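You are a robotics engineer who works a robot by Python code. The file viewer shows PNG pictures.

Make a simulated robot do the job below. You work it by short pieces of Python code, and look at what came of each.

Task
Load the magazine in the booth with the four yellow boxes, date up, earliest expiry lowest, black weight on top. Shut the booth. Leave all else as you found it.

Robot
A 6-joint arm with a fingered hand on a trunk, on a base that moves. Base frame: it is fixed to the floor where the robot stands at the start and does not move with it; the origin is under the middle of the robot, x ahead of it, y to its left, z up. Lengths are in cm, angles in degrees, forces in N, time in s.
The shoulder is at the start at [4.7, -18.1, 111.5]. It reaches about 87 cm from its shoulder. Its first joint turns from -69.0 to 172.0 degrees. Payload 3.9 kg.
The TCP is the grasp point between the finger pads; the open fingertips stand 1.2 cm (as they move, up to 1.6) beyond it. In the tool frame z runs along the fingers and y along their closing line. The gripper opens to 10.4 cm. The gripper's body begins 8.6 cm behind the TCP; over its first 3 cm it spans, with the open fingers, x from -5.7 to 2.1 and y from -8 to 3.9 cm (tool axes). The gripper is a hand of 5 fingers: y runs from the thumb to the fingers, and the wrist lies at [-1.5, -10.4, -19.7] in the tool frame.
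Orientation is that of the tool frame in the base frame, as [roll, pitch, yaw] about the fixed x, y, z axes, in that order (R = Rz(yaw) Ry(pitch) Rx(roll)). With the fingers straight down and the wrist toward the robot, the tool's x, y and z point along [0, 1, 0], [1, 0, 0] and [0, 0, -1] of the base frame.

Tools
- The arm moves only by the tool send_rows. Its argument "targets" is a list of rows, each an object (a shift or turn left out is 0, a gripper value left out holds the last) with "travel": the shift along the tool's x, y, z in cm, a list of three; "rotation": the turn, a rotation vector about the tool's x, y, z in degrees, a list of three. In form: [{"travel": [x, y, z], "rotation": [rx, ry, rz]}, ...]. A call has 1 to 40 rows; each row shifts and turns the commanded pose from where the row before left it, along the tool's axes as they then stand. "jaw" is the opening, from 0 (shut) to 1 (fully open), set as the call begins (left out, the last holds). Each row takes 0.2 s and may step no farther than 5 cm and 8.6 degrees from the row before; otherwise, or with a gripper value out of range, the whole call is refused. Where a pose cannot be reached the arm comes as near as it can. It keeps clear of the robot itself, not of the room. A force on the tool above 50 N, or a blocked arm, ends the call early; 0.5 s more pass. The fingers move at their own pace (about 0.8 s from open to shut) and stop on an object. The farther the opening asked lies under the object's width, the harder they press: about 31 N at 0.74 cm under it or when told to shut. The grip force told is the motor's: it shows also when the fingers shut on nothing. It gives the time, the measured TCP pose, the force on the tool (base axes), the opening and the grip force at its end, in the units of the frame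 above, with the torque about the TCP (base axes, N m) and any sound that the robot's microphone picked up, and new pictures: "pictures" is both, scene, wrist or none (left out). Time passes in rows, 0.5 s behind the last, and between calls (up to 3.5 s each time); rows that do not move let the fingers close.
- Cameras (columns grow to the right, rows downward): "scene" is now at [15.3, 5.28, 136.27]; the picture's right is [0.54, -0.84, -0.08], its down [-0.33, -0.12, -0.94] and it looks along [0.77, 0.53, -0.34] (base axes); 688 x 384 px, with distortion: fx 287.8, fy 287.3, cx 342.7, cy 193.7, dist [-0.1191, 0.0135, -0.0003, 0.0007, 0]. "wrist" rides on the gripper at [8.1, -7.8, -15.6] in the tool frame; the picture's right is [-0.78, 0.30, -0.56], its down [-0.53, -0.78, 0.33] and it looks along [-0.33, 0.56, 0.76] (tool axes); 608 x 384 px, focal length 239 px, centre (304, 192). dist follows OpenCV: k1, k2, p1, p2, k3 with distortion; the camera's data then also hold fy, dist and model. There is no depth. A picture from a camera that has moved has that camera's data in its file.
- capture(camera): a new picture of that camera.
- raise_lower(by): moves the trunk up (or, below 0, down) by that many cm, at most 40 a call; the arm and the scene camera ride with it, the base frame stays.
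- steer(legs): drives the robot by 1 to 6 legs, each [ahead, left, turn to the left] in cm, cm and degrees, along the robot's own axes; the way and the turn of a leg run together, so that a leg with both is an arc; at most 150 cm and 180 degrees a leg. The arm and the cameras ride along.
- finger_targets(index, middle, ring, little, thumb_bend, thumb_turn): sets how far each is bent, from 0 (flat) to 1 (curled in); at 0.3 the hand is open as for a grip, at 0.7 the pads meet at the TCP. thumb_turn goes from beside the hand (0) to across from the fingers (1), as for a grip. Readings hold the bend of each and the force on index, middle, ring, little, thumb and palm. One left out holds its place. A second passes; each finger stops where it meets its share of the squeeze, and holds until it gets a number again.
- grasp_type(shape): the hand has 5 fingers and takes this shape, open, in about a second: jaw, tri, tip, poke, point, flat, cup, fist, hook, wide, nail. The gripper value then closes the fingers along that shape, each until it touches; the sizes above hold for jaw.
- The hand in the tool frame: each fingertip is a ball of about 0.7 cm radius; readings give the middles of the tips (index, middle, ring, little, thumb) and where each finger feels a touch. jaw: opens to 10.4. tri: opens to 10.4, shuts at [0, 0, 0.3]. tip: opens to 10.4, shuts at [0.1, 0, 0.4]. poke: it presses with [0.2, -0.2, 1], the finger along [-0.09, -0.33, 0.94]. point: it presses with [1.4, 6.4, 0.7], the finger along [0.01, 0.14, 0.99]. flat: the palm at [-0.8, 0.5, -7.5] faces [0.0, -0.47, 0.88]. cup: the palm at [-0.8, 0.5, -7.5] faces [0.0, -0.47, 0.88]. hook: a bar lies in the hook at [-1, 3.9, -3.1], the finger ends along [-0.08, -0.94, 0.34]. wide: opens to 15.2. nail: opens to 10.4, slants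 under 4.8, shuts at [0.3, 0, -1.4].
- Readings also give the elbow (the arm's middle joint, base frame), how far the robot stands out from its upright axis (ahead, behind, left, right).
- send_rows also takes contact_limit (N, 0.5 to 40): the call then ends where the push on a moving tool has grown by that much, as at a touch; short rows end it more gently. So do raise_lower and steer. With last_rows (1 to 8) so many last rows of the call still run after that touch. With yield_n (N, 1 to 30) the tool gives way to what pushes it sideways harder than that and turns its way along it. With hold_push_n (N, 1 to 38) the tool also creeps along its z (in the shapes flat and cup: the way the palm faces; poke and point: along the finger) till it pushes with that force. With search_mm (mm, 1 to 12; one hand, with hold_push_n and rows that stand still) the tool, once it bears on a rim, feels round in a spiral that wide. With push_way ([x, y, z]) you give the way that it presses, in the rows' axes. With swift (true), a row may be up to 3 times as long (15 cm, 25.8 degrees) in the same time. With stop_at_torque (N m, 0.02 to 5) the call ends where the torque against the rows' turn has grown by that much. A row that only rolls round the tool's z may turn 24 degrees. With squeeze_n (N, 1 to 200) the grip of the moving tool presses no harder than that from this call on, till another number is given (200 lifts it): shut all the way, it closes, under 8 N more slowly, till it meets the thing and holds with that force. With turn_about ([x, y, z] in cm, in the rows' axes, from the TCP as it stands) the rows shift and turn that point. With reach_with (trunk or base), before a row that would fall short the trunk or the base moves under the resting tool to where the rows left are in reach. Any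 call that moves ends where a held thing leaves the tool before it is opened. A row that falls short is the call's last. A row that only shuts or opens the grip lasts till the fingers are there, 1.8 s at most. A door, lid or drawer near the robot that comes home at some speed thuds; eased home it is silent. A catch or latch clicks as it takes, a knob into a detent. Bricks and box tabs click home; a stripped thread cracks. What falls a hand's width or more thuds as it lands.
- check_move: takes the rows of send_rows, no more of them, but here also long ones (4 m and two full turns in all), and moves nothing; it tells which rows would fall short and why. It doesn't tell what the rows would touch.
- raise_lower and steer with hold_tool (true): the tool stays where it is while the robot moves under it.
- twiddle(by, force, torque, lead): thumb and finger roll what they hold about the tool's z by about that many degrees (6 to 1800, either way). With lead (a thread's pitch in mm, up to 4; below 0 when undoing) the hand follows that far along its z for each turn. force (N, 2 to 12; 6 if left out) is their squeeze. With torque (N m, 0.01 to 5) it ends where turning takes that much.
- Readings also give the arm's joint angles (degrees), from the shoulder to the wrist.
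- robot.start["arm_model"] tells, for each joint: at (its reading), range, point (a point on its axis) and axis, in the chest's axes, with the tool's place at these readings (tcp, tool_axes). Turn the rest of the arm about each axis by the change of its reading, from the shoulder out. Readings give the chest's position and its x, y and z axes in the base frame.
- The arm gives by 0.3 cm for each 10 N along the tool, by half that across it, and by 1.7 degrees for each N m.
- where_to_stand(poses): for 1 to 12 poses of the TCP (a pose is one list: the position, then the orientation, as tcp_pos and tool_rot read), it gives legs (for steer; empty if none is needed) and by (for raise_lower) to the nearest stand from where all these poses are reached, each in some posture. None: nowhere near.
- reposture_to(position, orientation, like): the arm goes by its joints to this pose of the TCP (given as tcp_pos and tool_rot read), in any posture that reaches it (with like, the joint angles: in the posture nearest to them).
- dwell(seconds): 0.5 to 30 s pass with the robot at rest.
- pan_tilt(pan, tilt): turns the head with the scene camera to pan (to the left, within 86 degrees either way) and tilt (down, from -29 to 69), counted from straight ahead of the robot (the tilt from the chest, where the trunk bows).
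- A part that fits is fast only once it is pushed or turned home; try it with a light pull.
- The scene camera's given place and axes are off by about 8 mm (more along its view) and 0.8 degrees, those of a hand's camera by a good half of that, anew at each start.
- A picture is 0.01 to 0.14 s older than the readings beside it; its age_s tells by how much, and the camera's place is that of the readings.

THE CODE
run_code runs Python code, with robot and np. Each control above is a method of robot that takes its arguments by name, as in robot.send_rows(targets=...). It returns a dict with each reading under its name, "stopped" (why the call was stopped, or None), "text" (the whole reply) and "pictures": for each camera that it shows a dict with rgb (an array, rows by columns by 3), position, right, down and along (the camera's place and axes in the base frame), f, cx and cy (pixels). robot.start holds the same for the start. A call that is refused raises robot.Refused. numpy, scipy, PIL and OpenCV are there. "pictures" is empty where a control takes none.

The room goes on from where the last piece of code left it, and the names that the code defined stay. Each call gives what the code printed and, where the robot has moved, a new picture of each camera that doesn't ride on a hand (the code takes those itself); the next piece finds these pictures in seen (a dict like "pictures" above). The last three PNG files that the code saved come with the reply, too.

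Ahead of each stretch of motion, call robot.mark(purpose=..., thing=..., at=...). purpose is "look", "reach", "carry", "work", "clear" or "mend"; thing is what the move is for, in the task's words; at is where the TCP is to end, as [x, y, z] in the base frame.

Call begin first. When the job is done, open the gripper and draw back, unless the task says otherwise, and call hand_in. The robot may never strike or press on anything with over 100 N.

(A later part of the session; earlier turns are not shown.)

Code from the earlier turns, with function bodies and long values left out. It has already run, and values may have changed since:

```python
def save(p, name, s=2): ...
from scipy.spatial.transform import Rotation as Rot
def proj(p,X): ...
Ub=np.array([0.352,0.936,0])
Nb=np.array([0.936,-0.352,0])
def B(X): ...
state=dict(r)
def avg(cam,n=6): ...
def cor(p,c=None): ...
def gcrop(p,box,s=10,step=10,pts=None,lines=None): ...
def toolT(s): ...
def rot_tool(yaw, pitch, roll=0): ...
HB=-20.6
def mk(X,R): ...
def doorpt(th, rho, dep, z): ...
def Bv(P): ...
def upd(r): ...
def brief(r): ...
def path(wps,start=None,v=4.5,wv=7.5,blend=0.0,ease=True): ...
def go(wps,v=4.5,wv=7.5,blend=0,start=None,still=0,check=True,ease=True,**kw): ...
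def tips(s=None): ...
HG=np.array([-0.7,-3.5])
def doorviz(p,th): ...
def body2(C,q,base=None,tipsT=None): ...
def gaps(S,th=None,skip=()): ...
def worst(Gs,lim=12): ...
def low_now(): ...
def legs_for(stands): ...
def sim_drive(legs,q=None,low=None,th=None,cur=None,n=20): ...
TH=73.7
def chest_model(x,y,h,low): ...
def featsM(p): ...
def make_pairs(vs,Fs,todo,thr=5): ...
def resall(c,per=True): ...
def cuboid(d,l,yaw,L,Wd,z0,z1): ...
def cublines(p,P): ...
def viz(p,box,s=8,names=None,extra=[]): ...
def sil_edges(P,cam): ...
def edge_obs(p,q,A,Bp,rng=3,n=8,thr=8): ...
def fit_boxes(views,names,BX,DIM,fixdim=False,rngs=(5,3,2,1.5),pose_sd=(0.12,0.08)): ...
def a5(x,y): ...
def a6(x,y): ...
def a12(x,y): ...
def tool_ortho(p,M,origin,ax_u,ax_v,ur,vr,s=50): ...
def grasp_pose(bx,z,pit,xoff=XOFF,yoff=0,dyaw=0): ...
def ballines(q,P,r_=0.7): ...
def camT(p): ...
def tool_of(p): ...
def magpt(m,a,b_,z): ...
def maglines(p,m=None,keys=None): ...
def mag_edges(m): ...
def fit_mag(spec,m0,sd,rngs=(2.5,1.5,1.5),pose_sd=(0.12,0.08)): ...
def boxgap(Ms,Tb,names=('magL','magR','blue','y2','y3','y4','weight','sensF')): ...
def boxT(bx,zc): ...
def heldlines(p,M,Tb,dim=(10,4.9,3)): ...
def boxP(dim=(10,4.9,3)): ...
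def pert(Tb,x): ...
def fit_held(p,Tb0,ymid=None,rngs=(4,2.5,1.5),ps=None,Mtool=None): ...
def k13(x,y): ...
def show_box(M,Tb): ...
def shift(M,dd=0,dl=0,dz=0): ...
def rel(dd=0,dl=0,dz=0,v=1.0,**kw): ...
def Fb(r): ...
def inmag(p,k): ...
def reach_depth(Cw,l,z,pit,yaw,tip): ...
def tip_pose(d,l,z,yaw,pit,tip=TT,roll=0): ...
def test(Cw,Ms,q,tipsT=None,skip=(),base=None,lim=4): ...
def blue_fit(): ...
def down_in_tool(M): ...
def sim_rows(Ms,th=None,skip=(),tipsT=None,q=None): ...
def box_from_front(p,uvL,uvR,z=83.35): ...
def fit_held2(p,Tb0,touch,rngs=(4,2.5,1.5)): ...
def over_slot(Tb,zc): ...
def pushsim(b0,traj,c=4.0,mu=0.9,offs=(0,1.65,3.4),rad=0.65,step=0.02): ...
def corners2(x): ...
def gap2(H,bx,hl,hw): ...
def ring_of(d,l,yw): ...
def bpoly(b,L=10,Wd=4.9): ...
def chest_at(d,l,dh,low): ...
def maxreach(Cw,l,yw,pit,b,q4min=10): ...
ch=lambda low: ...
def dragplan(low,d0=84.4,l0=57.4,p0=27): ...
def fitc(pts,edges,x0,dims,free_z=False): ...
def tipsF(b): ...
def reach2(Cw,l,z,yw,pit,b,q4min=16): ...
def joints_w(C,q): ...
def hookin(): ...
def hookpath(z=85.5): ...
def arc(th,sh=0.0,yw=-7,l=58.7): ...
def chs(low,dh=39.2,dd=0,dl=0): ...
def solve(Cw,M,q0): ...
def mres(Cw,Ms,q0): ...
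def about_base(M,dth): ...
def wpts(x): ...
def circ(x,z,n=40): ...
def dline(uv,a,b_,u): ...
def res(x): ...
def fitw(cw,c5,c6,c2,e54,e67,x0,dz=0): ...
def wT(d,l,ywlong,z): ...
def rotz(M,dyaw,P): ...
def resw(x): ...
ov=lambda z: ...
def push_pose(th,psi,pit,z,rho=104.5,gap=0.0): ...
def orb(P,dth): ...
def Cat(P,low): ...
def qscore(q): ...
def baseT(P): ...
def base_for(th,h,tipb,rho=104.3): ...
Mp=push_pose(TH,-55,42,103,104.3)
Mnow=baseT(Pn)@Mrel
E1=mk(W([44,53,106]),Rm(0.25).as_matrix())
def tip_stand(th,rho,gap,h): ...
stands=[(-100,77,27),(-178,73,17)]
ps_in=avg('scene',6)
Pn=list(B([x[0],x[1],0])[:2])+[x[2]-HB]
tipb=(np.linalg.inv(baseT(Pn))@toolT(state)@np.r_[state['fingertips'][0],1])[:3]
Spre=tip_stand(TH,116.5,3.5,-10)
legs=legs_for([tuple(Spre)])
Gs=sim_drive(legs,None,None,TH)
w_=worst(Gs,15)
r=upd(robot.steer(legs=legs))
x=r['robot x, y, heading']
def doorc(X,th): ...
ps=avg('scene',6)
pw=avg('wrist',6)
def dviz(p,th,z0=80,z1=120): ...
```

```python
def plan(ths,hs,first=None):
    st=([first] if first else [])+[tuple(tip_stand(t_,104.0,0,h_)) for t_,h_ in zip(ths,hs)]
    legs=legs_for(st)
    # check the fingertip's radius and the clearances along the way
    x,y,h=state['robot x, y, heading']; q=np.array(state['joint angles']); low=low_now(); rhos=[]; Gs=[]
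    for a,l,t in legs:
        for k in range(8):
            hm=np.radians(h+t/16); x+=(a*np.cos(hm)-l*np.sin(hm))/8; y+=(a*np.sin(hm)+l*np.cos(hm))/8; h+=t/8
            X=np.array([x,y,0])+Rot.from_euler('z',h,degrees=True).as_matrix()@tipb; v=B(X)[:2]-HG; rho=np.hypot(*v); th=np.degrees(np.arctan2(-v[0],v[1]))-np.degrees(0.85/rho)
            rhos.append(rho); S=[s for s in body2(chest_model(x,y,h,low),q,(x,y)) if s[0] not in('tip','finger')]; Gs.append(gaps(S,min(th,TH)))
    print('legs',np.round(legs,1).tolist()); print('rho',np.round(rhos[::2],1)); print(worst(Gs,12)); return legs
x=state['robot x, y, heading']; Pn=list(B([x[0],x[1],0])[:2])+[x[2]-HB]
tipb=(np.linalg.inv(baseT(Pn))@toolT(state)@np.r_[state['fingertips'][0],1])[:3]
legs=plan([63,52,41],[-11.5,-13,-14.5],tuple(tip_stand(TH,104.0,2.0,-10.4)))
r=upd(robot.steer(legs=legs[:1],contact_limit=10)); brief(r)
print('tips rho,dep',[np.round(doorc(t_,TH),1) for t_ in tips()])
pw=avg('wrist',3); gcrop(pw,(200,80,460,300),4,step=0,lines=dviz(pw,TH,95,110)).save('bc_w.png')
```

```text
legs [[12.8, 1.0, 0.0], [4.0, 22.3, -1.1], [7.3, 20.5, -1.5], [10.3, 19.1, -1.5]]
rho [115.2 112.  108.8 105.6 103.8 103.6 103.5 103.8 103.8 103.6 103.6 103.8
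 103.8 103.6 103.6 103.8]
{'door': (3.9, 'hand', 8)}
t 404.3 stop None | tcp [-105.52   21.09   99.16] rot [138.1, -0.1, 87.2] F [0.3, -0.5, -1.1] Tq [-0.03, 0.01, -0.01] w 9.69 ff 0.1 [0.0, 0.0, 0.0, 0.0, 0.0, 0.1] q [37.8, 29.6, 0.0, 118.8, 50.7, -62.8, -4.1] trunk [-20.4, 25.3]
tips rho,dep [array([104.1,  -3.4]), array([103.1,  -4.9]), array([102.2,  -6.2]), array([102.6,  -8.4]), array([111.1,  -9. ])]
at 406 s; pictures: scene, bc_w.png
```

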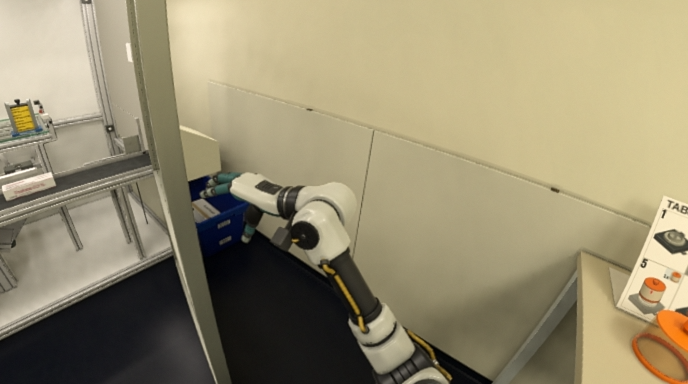

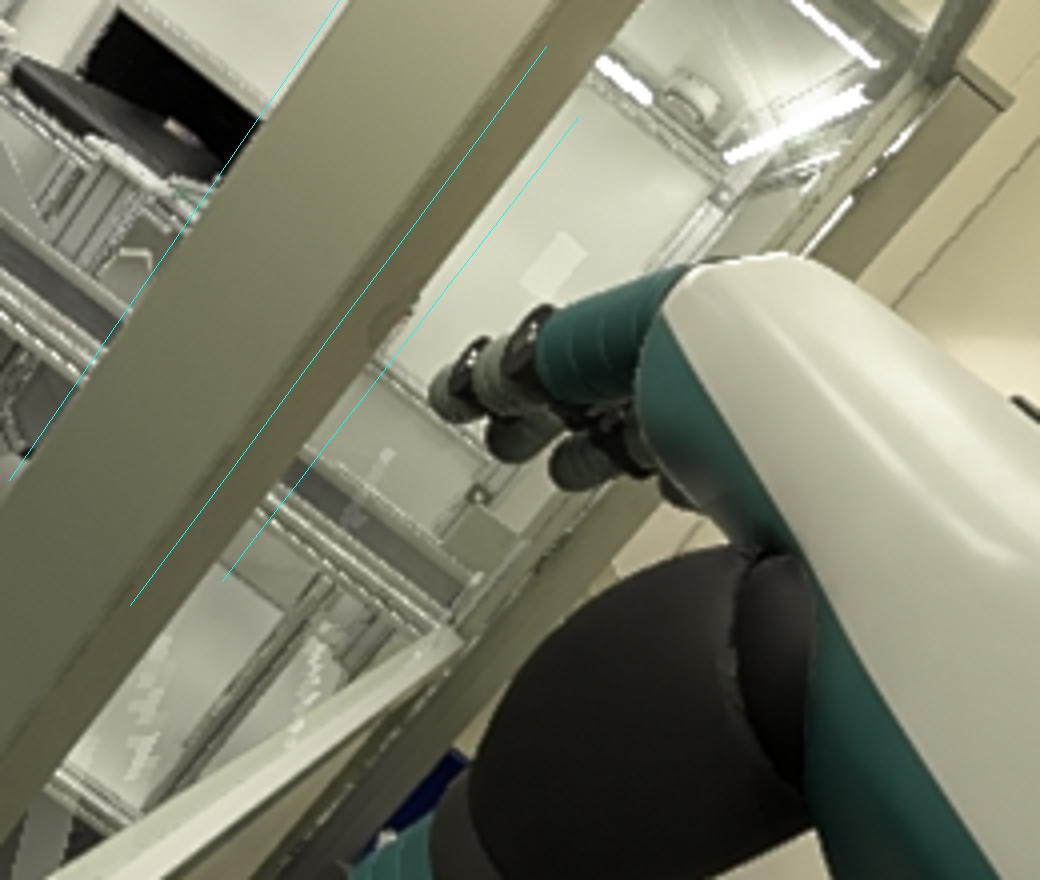

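```python
Mfin=baseT(tip_stand(0,104.3,0,-20))@np.linalg.inv(baseT(list(B([*state['robot x, y, heading'][:2],0])[:2])+[state['robot x, y, heading'][2]-HB]))@toolT(state)
robot.mark(purpose='work',thing='booth door',at=[float(x) for x in Mfin[:3,3]])
def plan2(ths,hs,rho=104.4):
    global tip_stand
    st=[tuple(tip_stand(t_,rho,0,h_)) for t_,h_ in zip(ths,hs)]; return legs_for(st)
legs=plan2([63,52,41],[-11.5,-13,-14.5]); print(np.round(legs,1))
r=upd(robot.steer(legs=legs,contact_limit=25)); brief(r)
v=B(tips()[0])[:2]-HG; rho=np.hypot(*v); TH=float(np.degrees(np.arctan2(-v[0],v[1]))-np.degrees(0.85/rho)); print('rho',round(rho,1),'door about',round(TH,1)); print([l for l in r['text'].split('\n') if 'sound' in l or 'hear' in l or 'stop' in l])
pw=avg('wrist',3); gcrop(pw,(150,40,460,300),4,step=0,lines=dviz(pw,TH,95,110)).save('bd_w.png')
```

```text
[[ 3.8 22.8 -1.1]
 [ 7.3 20.6 -1.5]
 [10.3 19.2 -1.5]]
t 433.4 stop None | tcp [-73.9   73.51  99.15] rot [138.1, 0.0, 82.9] F [-0.6, -0.2, 0.7] Tq [-0.02, 0.03, 0.0] w 10.19 ff 0.0 [0.0, 0.0, 0.0, 0.0, 0.1, 0.0] q [37.8, 29.6, 0.0, 118.7, 50.8, -62.8, -4.2] trunk [-20.4, 25.3]
rho 104.7 door about 40.7
['stops so far: 1, the hardest at 52 N']
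at 433 s; pictures: scene, bd_w.png
```

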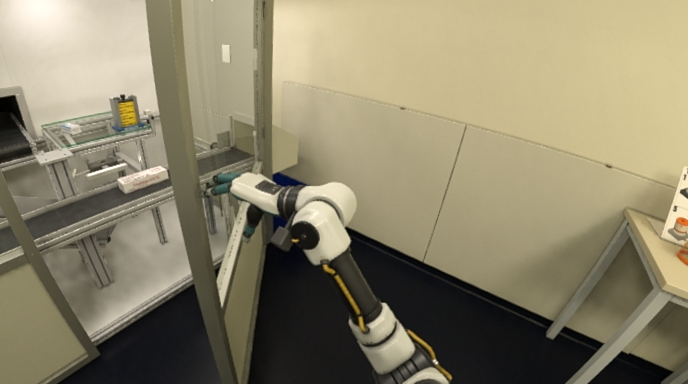

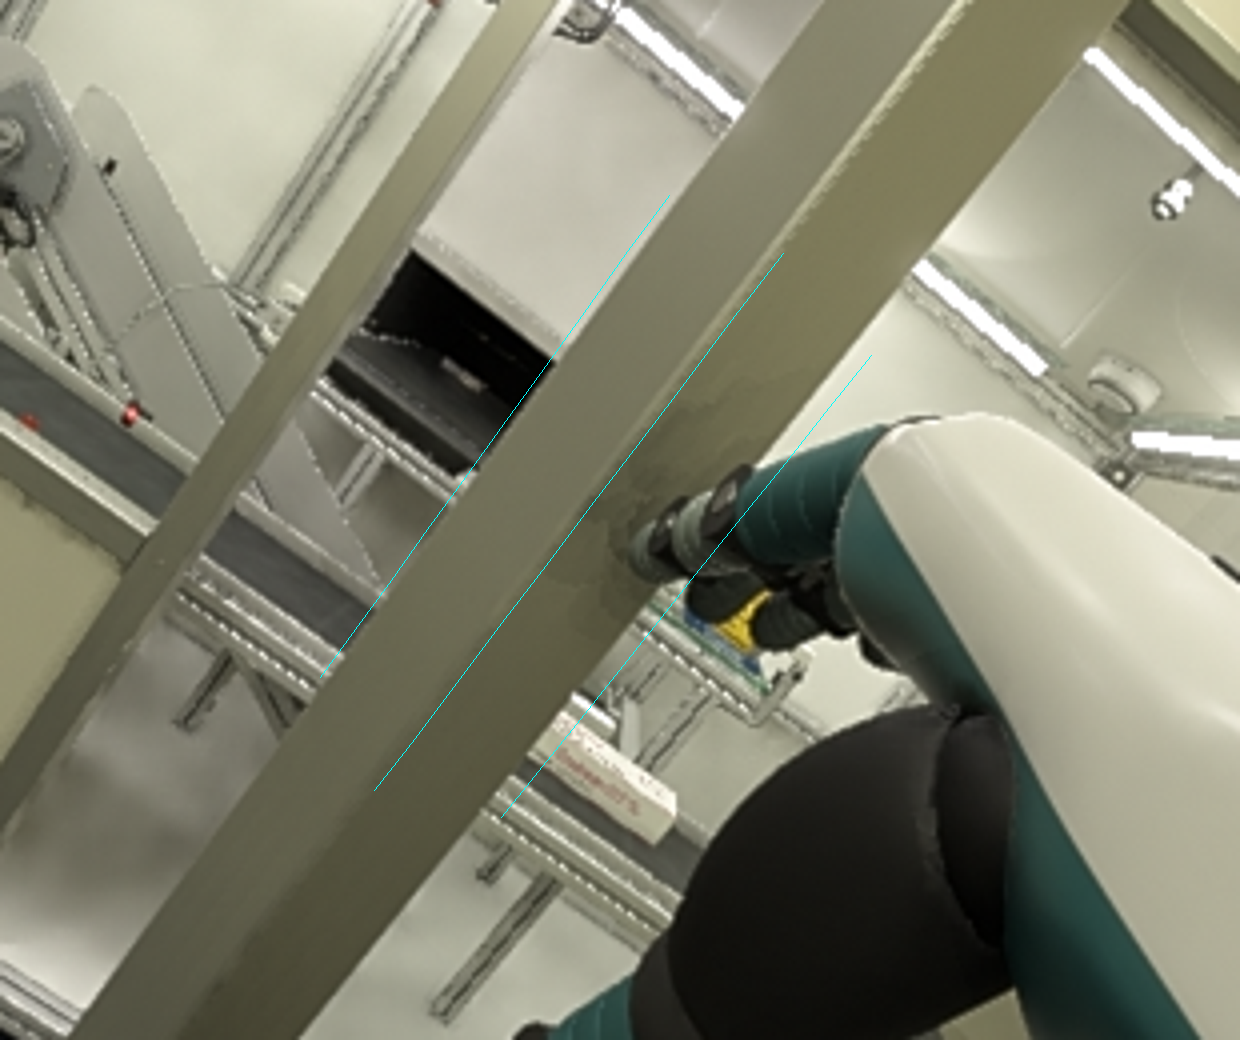

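```python
x=state['robot x, y, heading']; Pn=list(B([x[0],x[1],0])[:2])+[x[2]-HB]
tipb=(np.linalg.inv(baseT(Pn))@toolT(state)@np.r_[state['fingertips'][0],1])[:3]; print(np.round(tipb,2),np.round(Pn,1))
legs=plan2([29,17,5],[-17,-20,-24],104.9); print(np.round(legs,1))
Gs=sim_drive(legs,None,None,None); print(worst(Gs,15))
r=upd(robot.steer(legs=legs,contact_limit=25)); brief(r)
v=B(tips()[0])[:2]-HG; rho=np.hypot(*v); TH=float(np.degrees(np.arctan2(-v[0],v[1]))-np.degrees(0.85/rho)); print('rho',round(rho,1),'door about',round(TH,1)); print([l for l in r['text'].split('\n') if 'sound' in l or 'hear' in l or 'stop' in l])
print(np.round(Bv(tips()),1))
pw=avg('wrist',3); gcrop(pw,(150,40,460,300),4,step=0,lines=dviz(pw,TH,95,110)).save('be_w.png')
```

```text
[ 65.65 -20.59 102.81] [-128.   111.6  -14.5]
[[14.2 19.7 -2.5]
 [17.4 18.1 -3. ]
 [19.7 16.7 -4. ]]
{'left door': (9.1, 'tip', 59)}
t 460.6 stop None | tcp [-15.16  99.3   99.24] rot [138.1, 0.0, 73.2] F [-0.5, 0.9, 0.2] Tq [0.01, 0.02, -0.03] w 10.19 ff 0.1 [0.0, 0.0, 0.0, 0.0, 0.0, 0.1] q [37.9, 29.5, 0.0, 118.7, 50.7, -62.9, -4.3] trunk [-20.4, 25.3]
rho 104.1 door about 5.0
['stops so far: 1, the hardest at 52 N']
[[-10.6 100.1 103. ]
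 [-10.5  98.5 102.9]
 [-10.4  96.9 103.2]
 [-11.9  95.2 104.4]
 [-19.5  99.   95.1]]
at 461 s; pictures: scene, be_w.png
```

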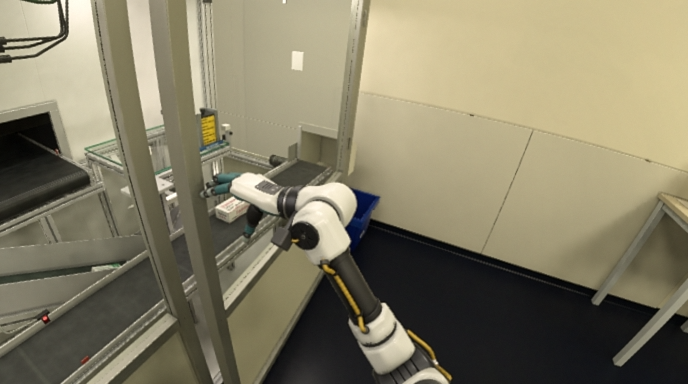

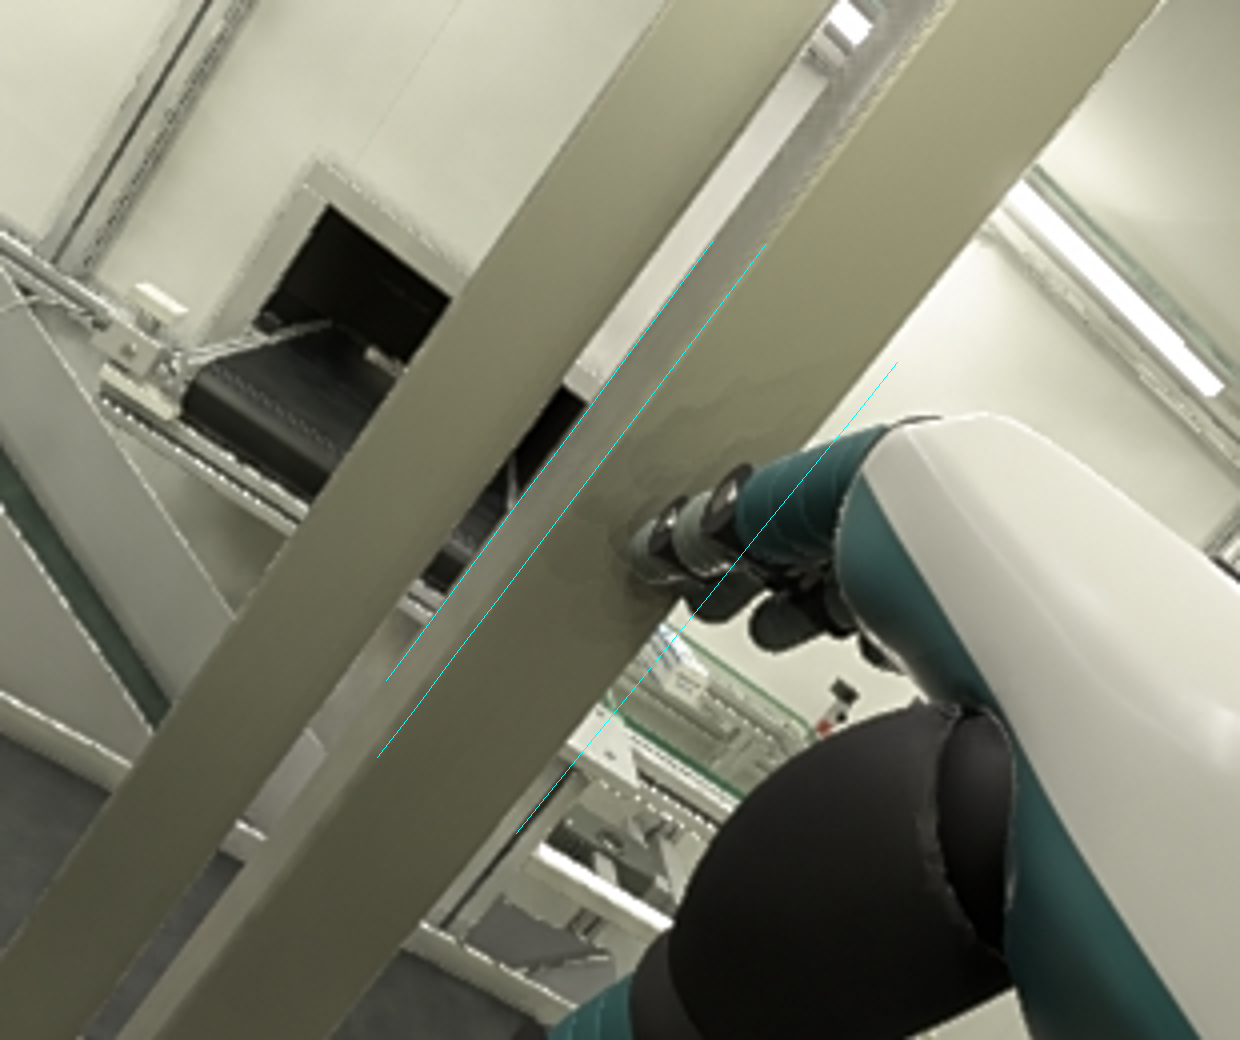

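```python
Mc=toolT(state)
r=go([shift(Mc,4.5,0.6,0),shift(Mc,9.0,0.8,0),shift(Mc,10.6,0.8,0)],v=0.45,contact_limit=9,ease=False,still=2)
print(np.round(Bv(tips()),2),Fb(r)); print([l for l in r['text'].split('\n') if 'sound' in l or 'hear' in l or 'click' in l or 'thud' in l])
print(r['text'][:500])
pw=avg('wrist',4); save(pw,'bf_w.png',2)
```

```text
t 465.7 stop stopped in row 23: the force on the tool changed by as much as was asked; the commanded pose now lies on the row's line, as far along as the tool got | tcp [-6.04 99.97 99.36] rot [137.5, 0.2, 73.1] F [-8.5, 2.8, 0.4] Tq [-0.11, -0.28, -0.09] w 10.02 ff 0.1 [2.1, 6.3, 0.0, 0.1, 0.1, 0.0] q [50.4, 11.6, 0.0, 101.9, 40.6, -66.2, -16.1] trunk [-20.4, 25.3]
    touch [[0.18, 6.36, 0.75], [-1.53, 5.9, 1.14], None, None, None]
[[ -1.58 100.88 103.08]
 [ -1.51  99.18 102.91]
 [ -1.36  97.56 103.39]
 [ -2.85  95.86 104.58]
 [-10.35  99.66  95.14]] [-8.94 -0.37  0.4 ]
['heard: click']
time: 465.7
tcp_pos: [110.54, 70.2, 99.36]
tool_rot: [137.5, 0.2, 73.1]
contact_force: [-8.5, 2.8, 0.4]
wrist_torque: [-0.11, -0.28, -0.09]
width: 10.02
finger_force: 0.1
shape: jaw
bend: [0.32, 0.32, 0.3, 0.31, 0.3, 0.97]
finger forces: [2.1, 6.3, 0.0, 0.1, 0.1, 0.0]
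fingertips: [[0.6, 5.84, 0.3], [-1.1, 5.69, 0.4], [-2.72, 6.04, 0.08], [-4.33, 5.67, -1.87], [-0.02, -6.04, 0.19]]
touch: [[0.18, 6.36, 0.75], [-1.53, 5.9, 1.14], -, -, -]
joint angles: [50.4, 11.6, 0.0, 101.9, 40.6, -66.2, -16.1]
at 466 s; pictures: scene, bf_w.png
```

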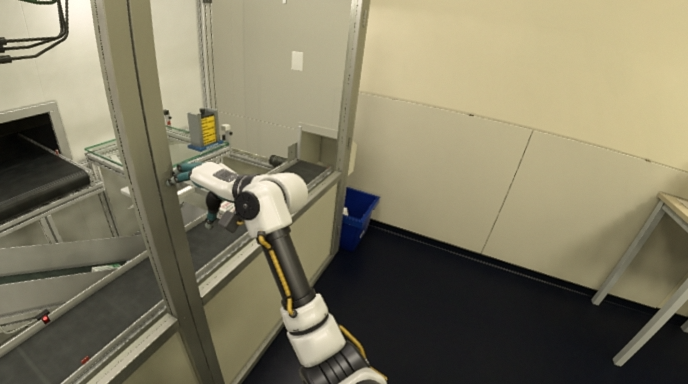

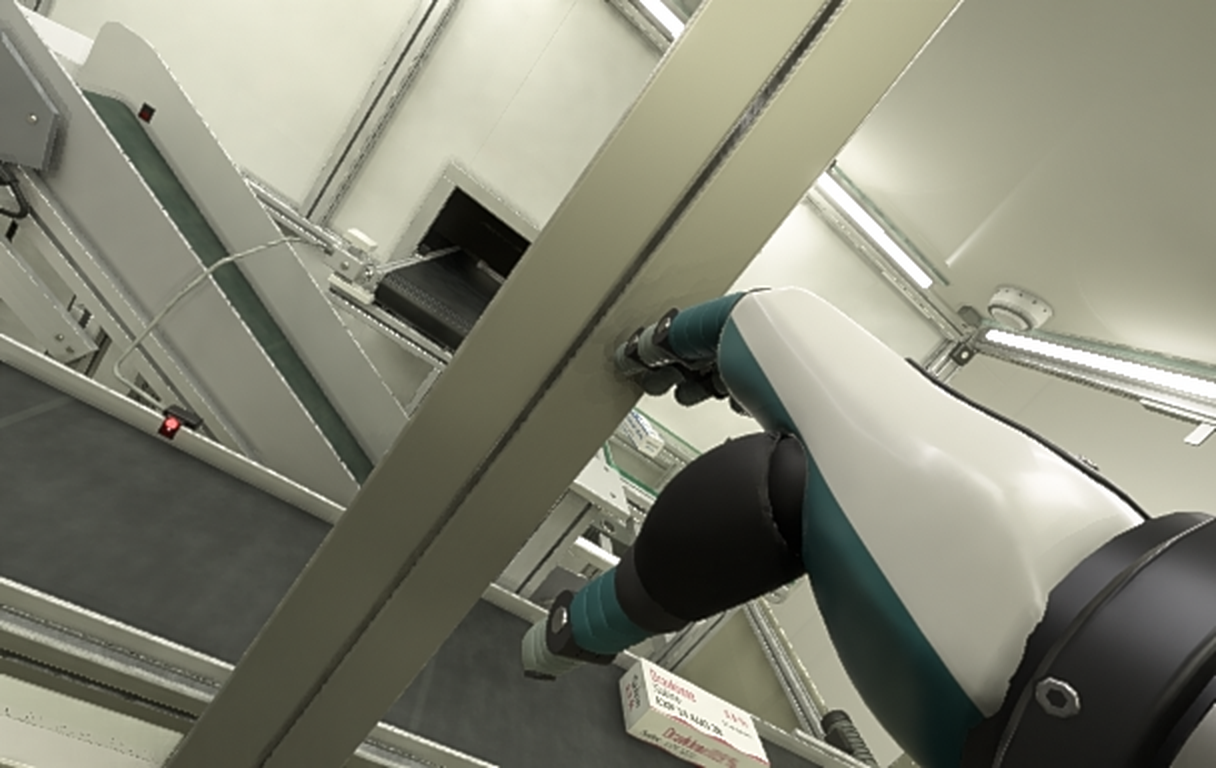

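```python
Mc=toolT(state); Bk=mk(Mc[:3,3]-Nb*16+Ub*1+np.array([0,0,-2]),rot_tool(HB-12,38))
M0,Ms=path([shift(Mc,-4,0,0),Bk],None,3.0,7.5,1.0,True); qs,es,Gs=sim_rows(Ms,0.0); print(np.round(qs[-1]),round(max(es),2),worst(Gs[2:],6))
robot.mark(purpose='clear',thing='booth door',at=[float(x) for x in Bk[:3,3]])
r=go([shift(Mc,-4,0,0),Bk],v=3.0,blend=1.0)
r=upd(robot.dwell(seconds=2)); brief(r); print([l for l in r['text'].split('\n') if 'hear' in l])
ps=avg('scene',8); pw=avg('wrist',8)
gcrop(ps,(0,0,460,384),3,step=0,lines=dviz(ps,0.0,60,125)).save('bg_s.png'); save(pw,'bg_w.png',2); gcrop(ps,(70,90,260,190),7,step=0).save('bg_c.png')
```

```text
[ 26.  27.   0. 135.  27. -71.  13.] 0.0 {}
t 467.8 stop None | tcp [-21.85 101.24  97.25] rot [142.8, 0.0, 57.5] F [-0.1, 0.5, 0.5] Tq [0.02, 0.01, 0.01] w 10.02 ff 0.1 [0.1, 0.0, 0.1, 0.1, 0.0, 0.0] q [27.1, 25.7, 0.0, 136.1, 26.1, -73.7, 12.1] trunk [-20.4, 25.3]
t 469.8 stop None | tcp [-22.02 101.14  97.23] rot [142.7, 0.0, 57.6] F [0.0, 0.0, -0.6] Tq [0.01, -0.02, 0.0] w 10.02 ff 0.0 [0.0, 0.1, 0.1, 0.0, 0.0, 0.0] q [27.1, 26.0, 0.0, 136.1, 26.2, -73.6, 12.2] trunk [-20.4, 25.3]
    mean force [0.03, 0.0, -0.1]
[]
at 470 s; pictures: scene, bg_s.png, bg_w.png, bg_c.png
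```

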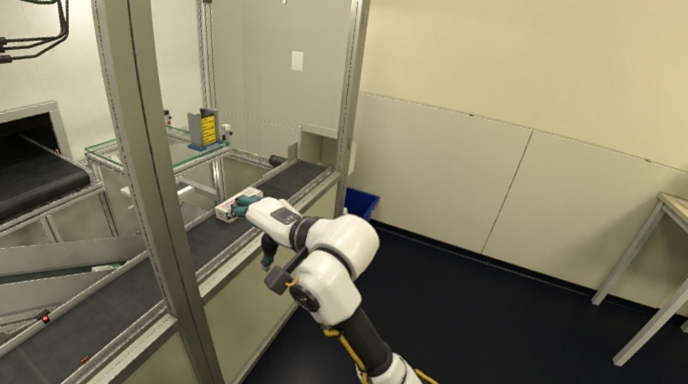

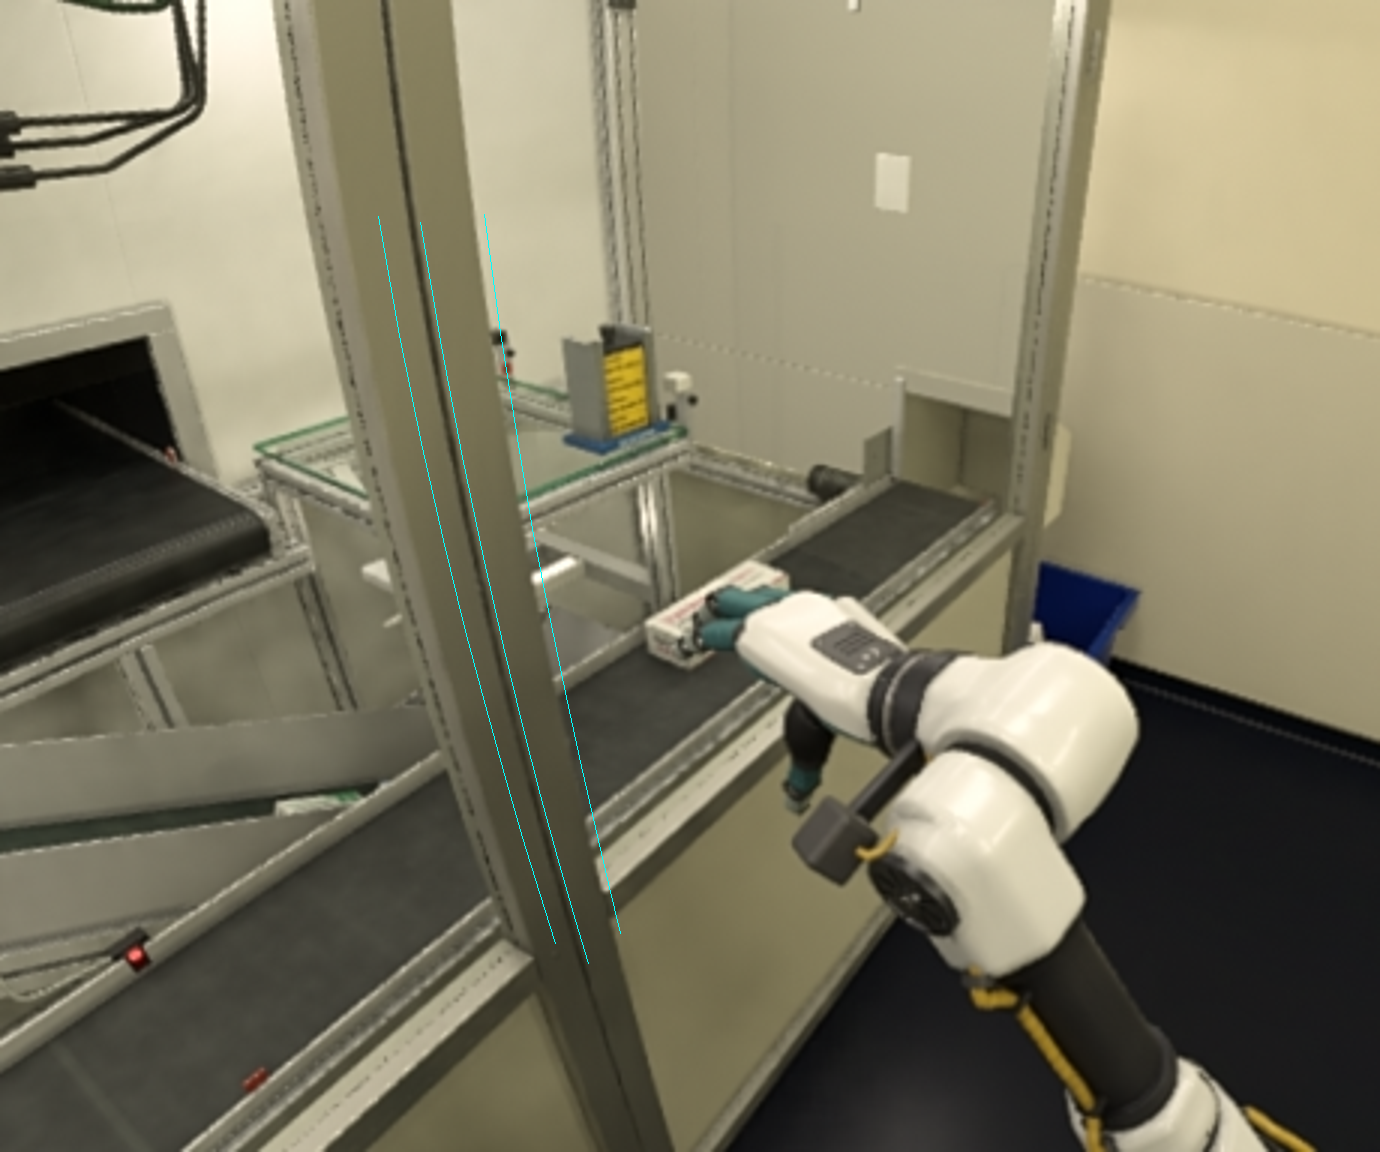

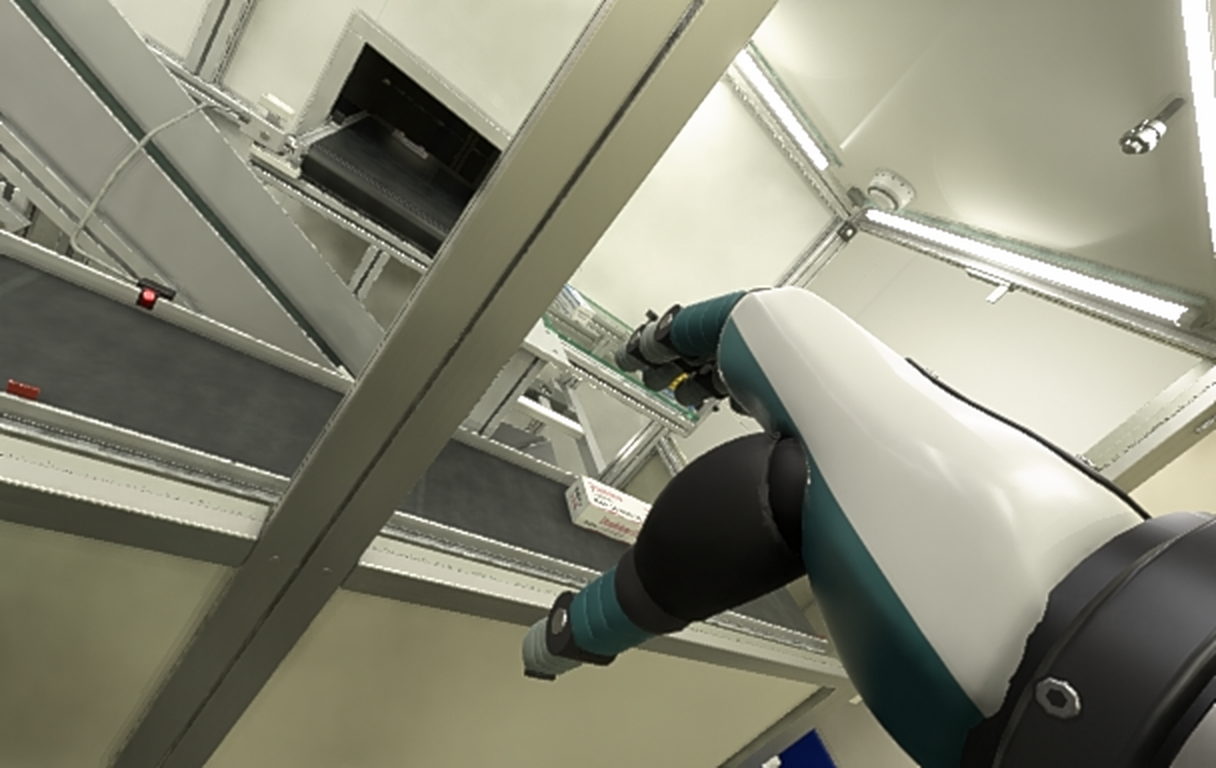

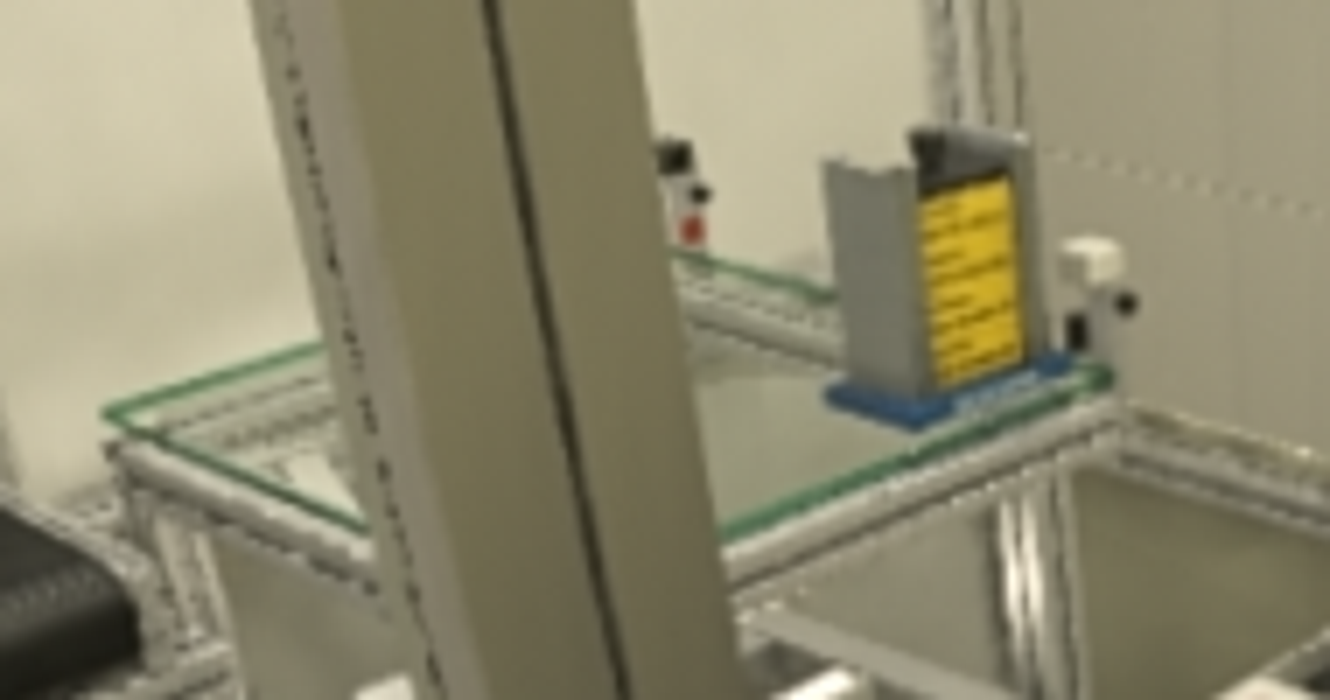

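Request:
hand_in()

```text
Handed in.
```

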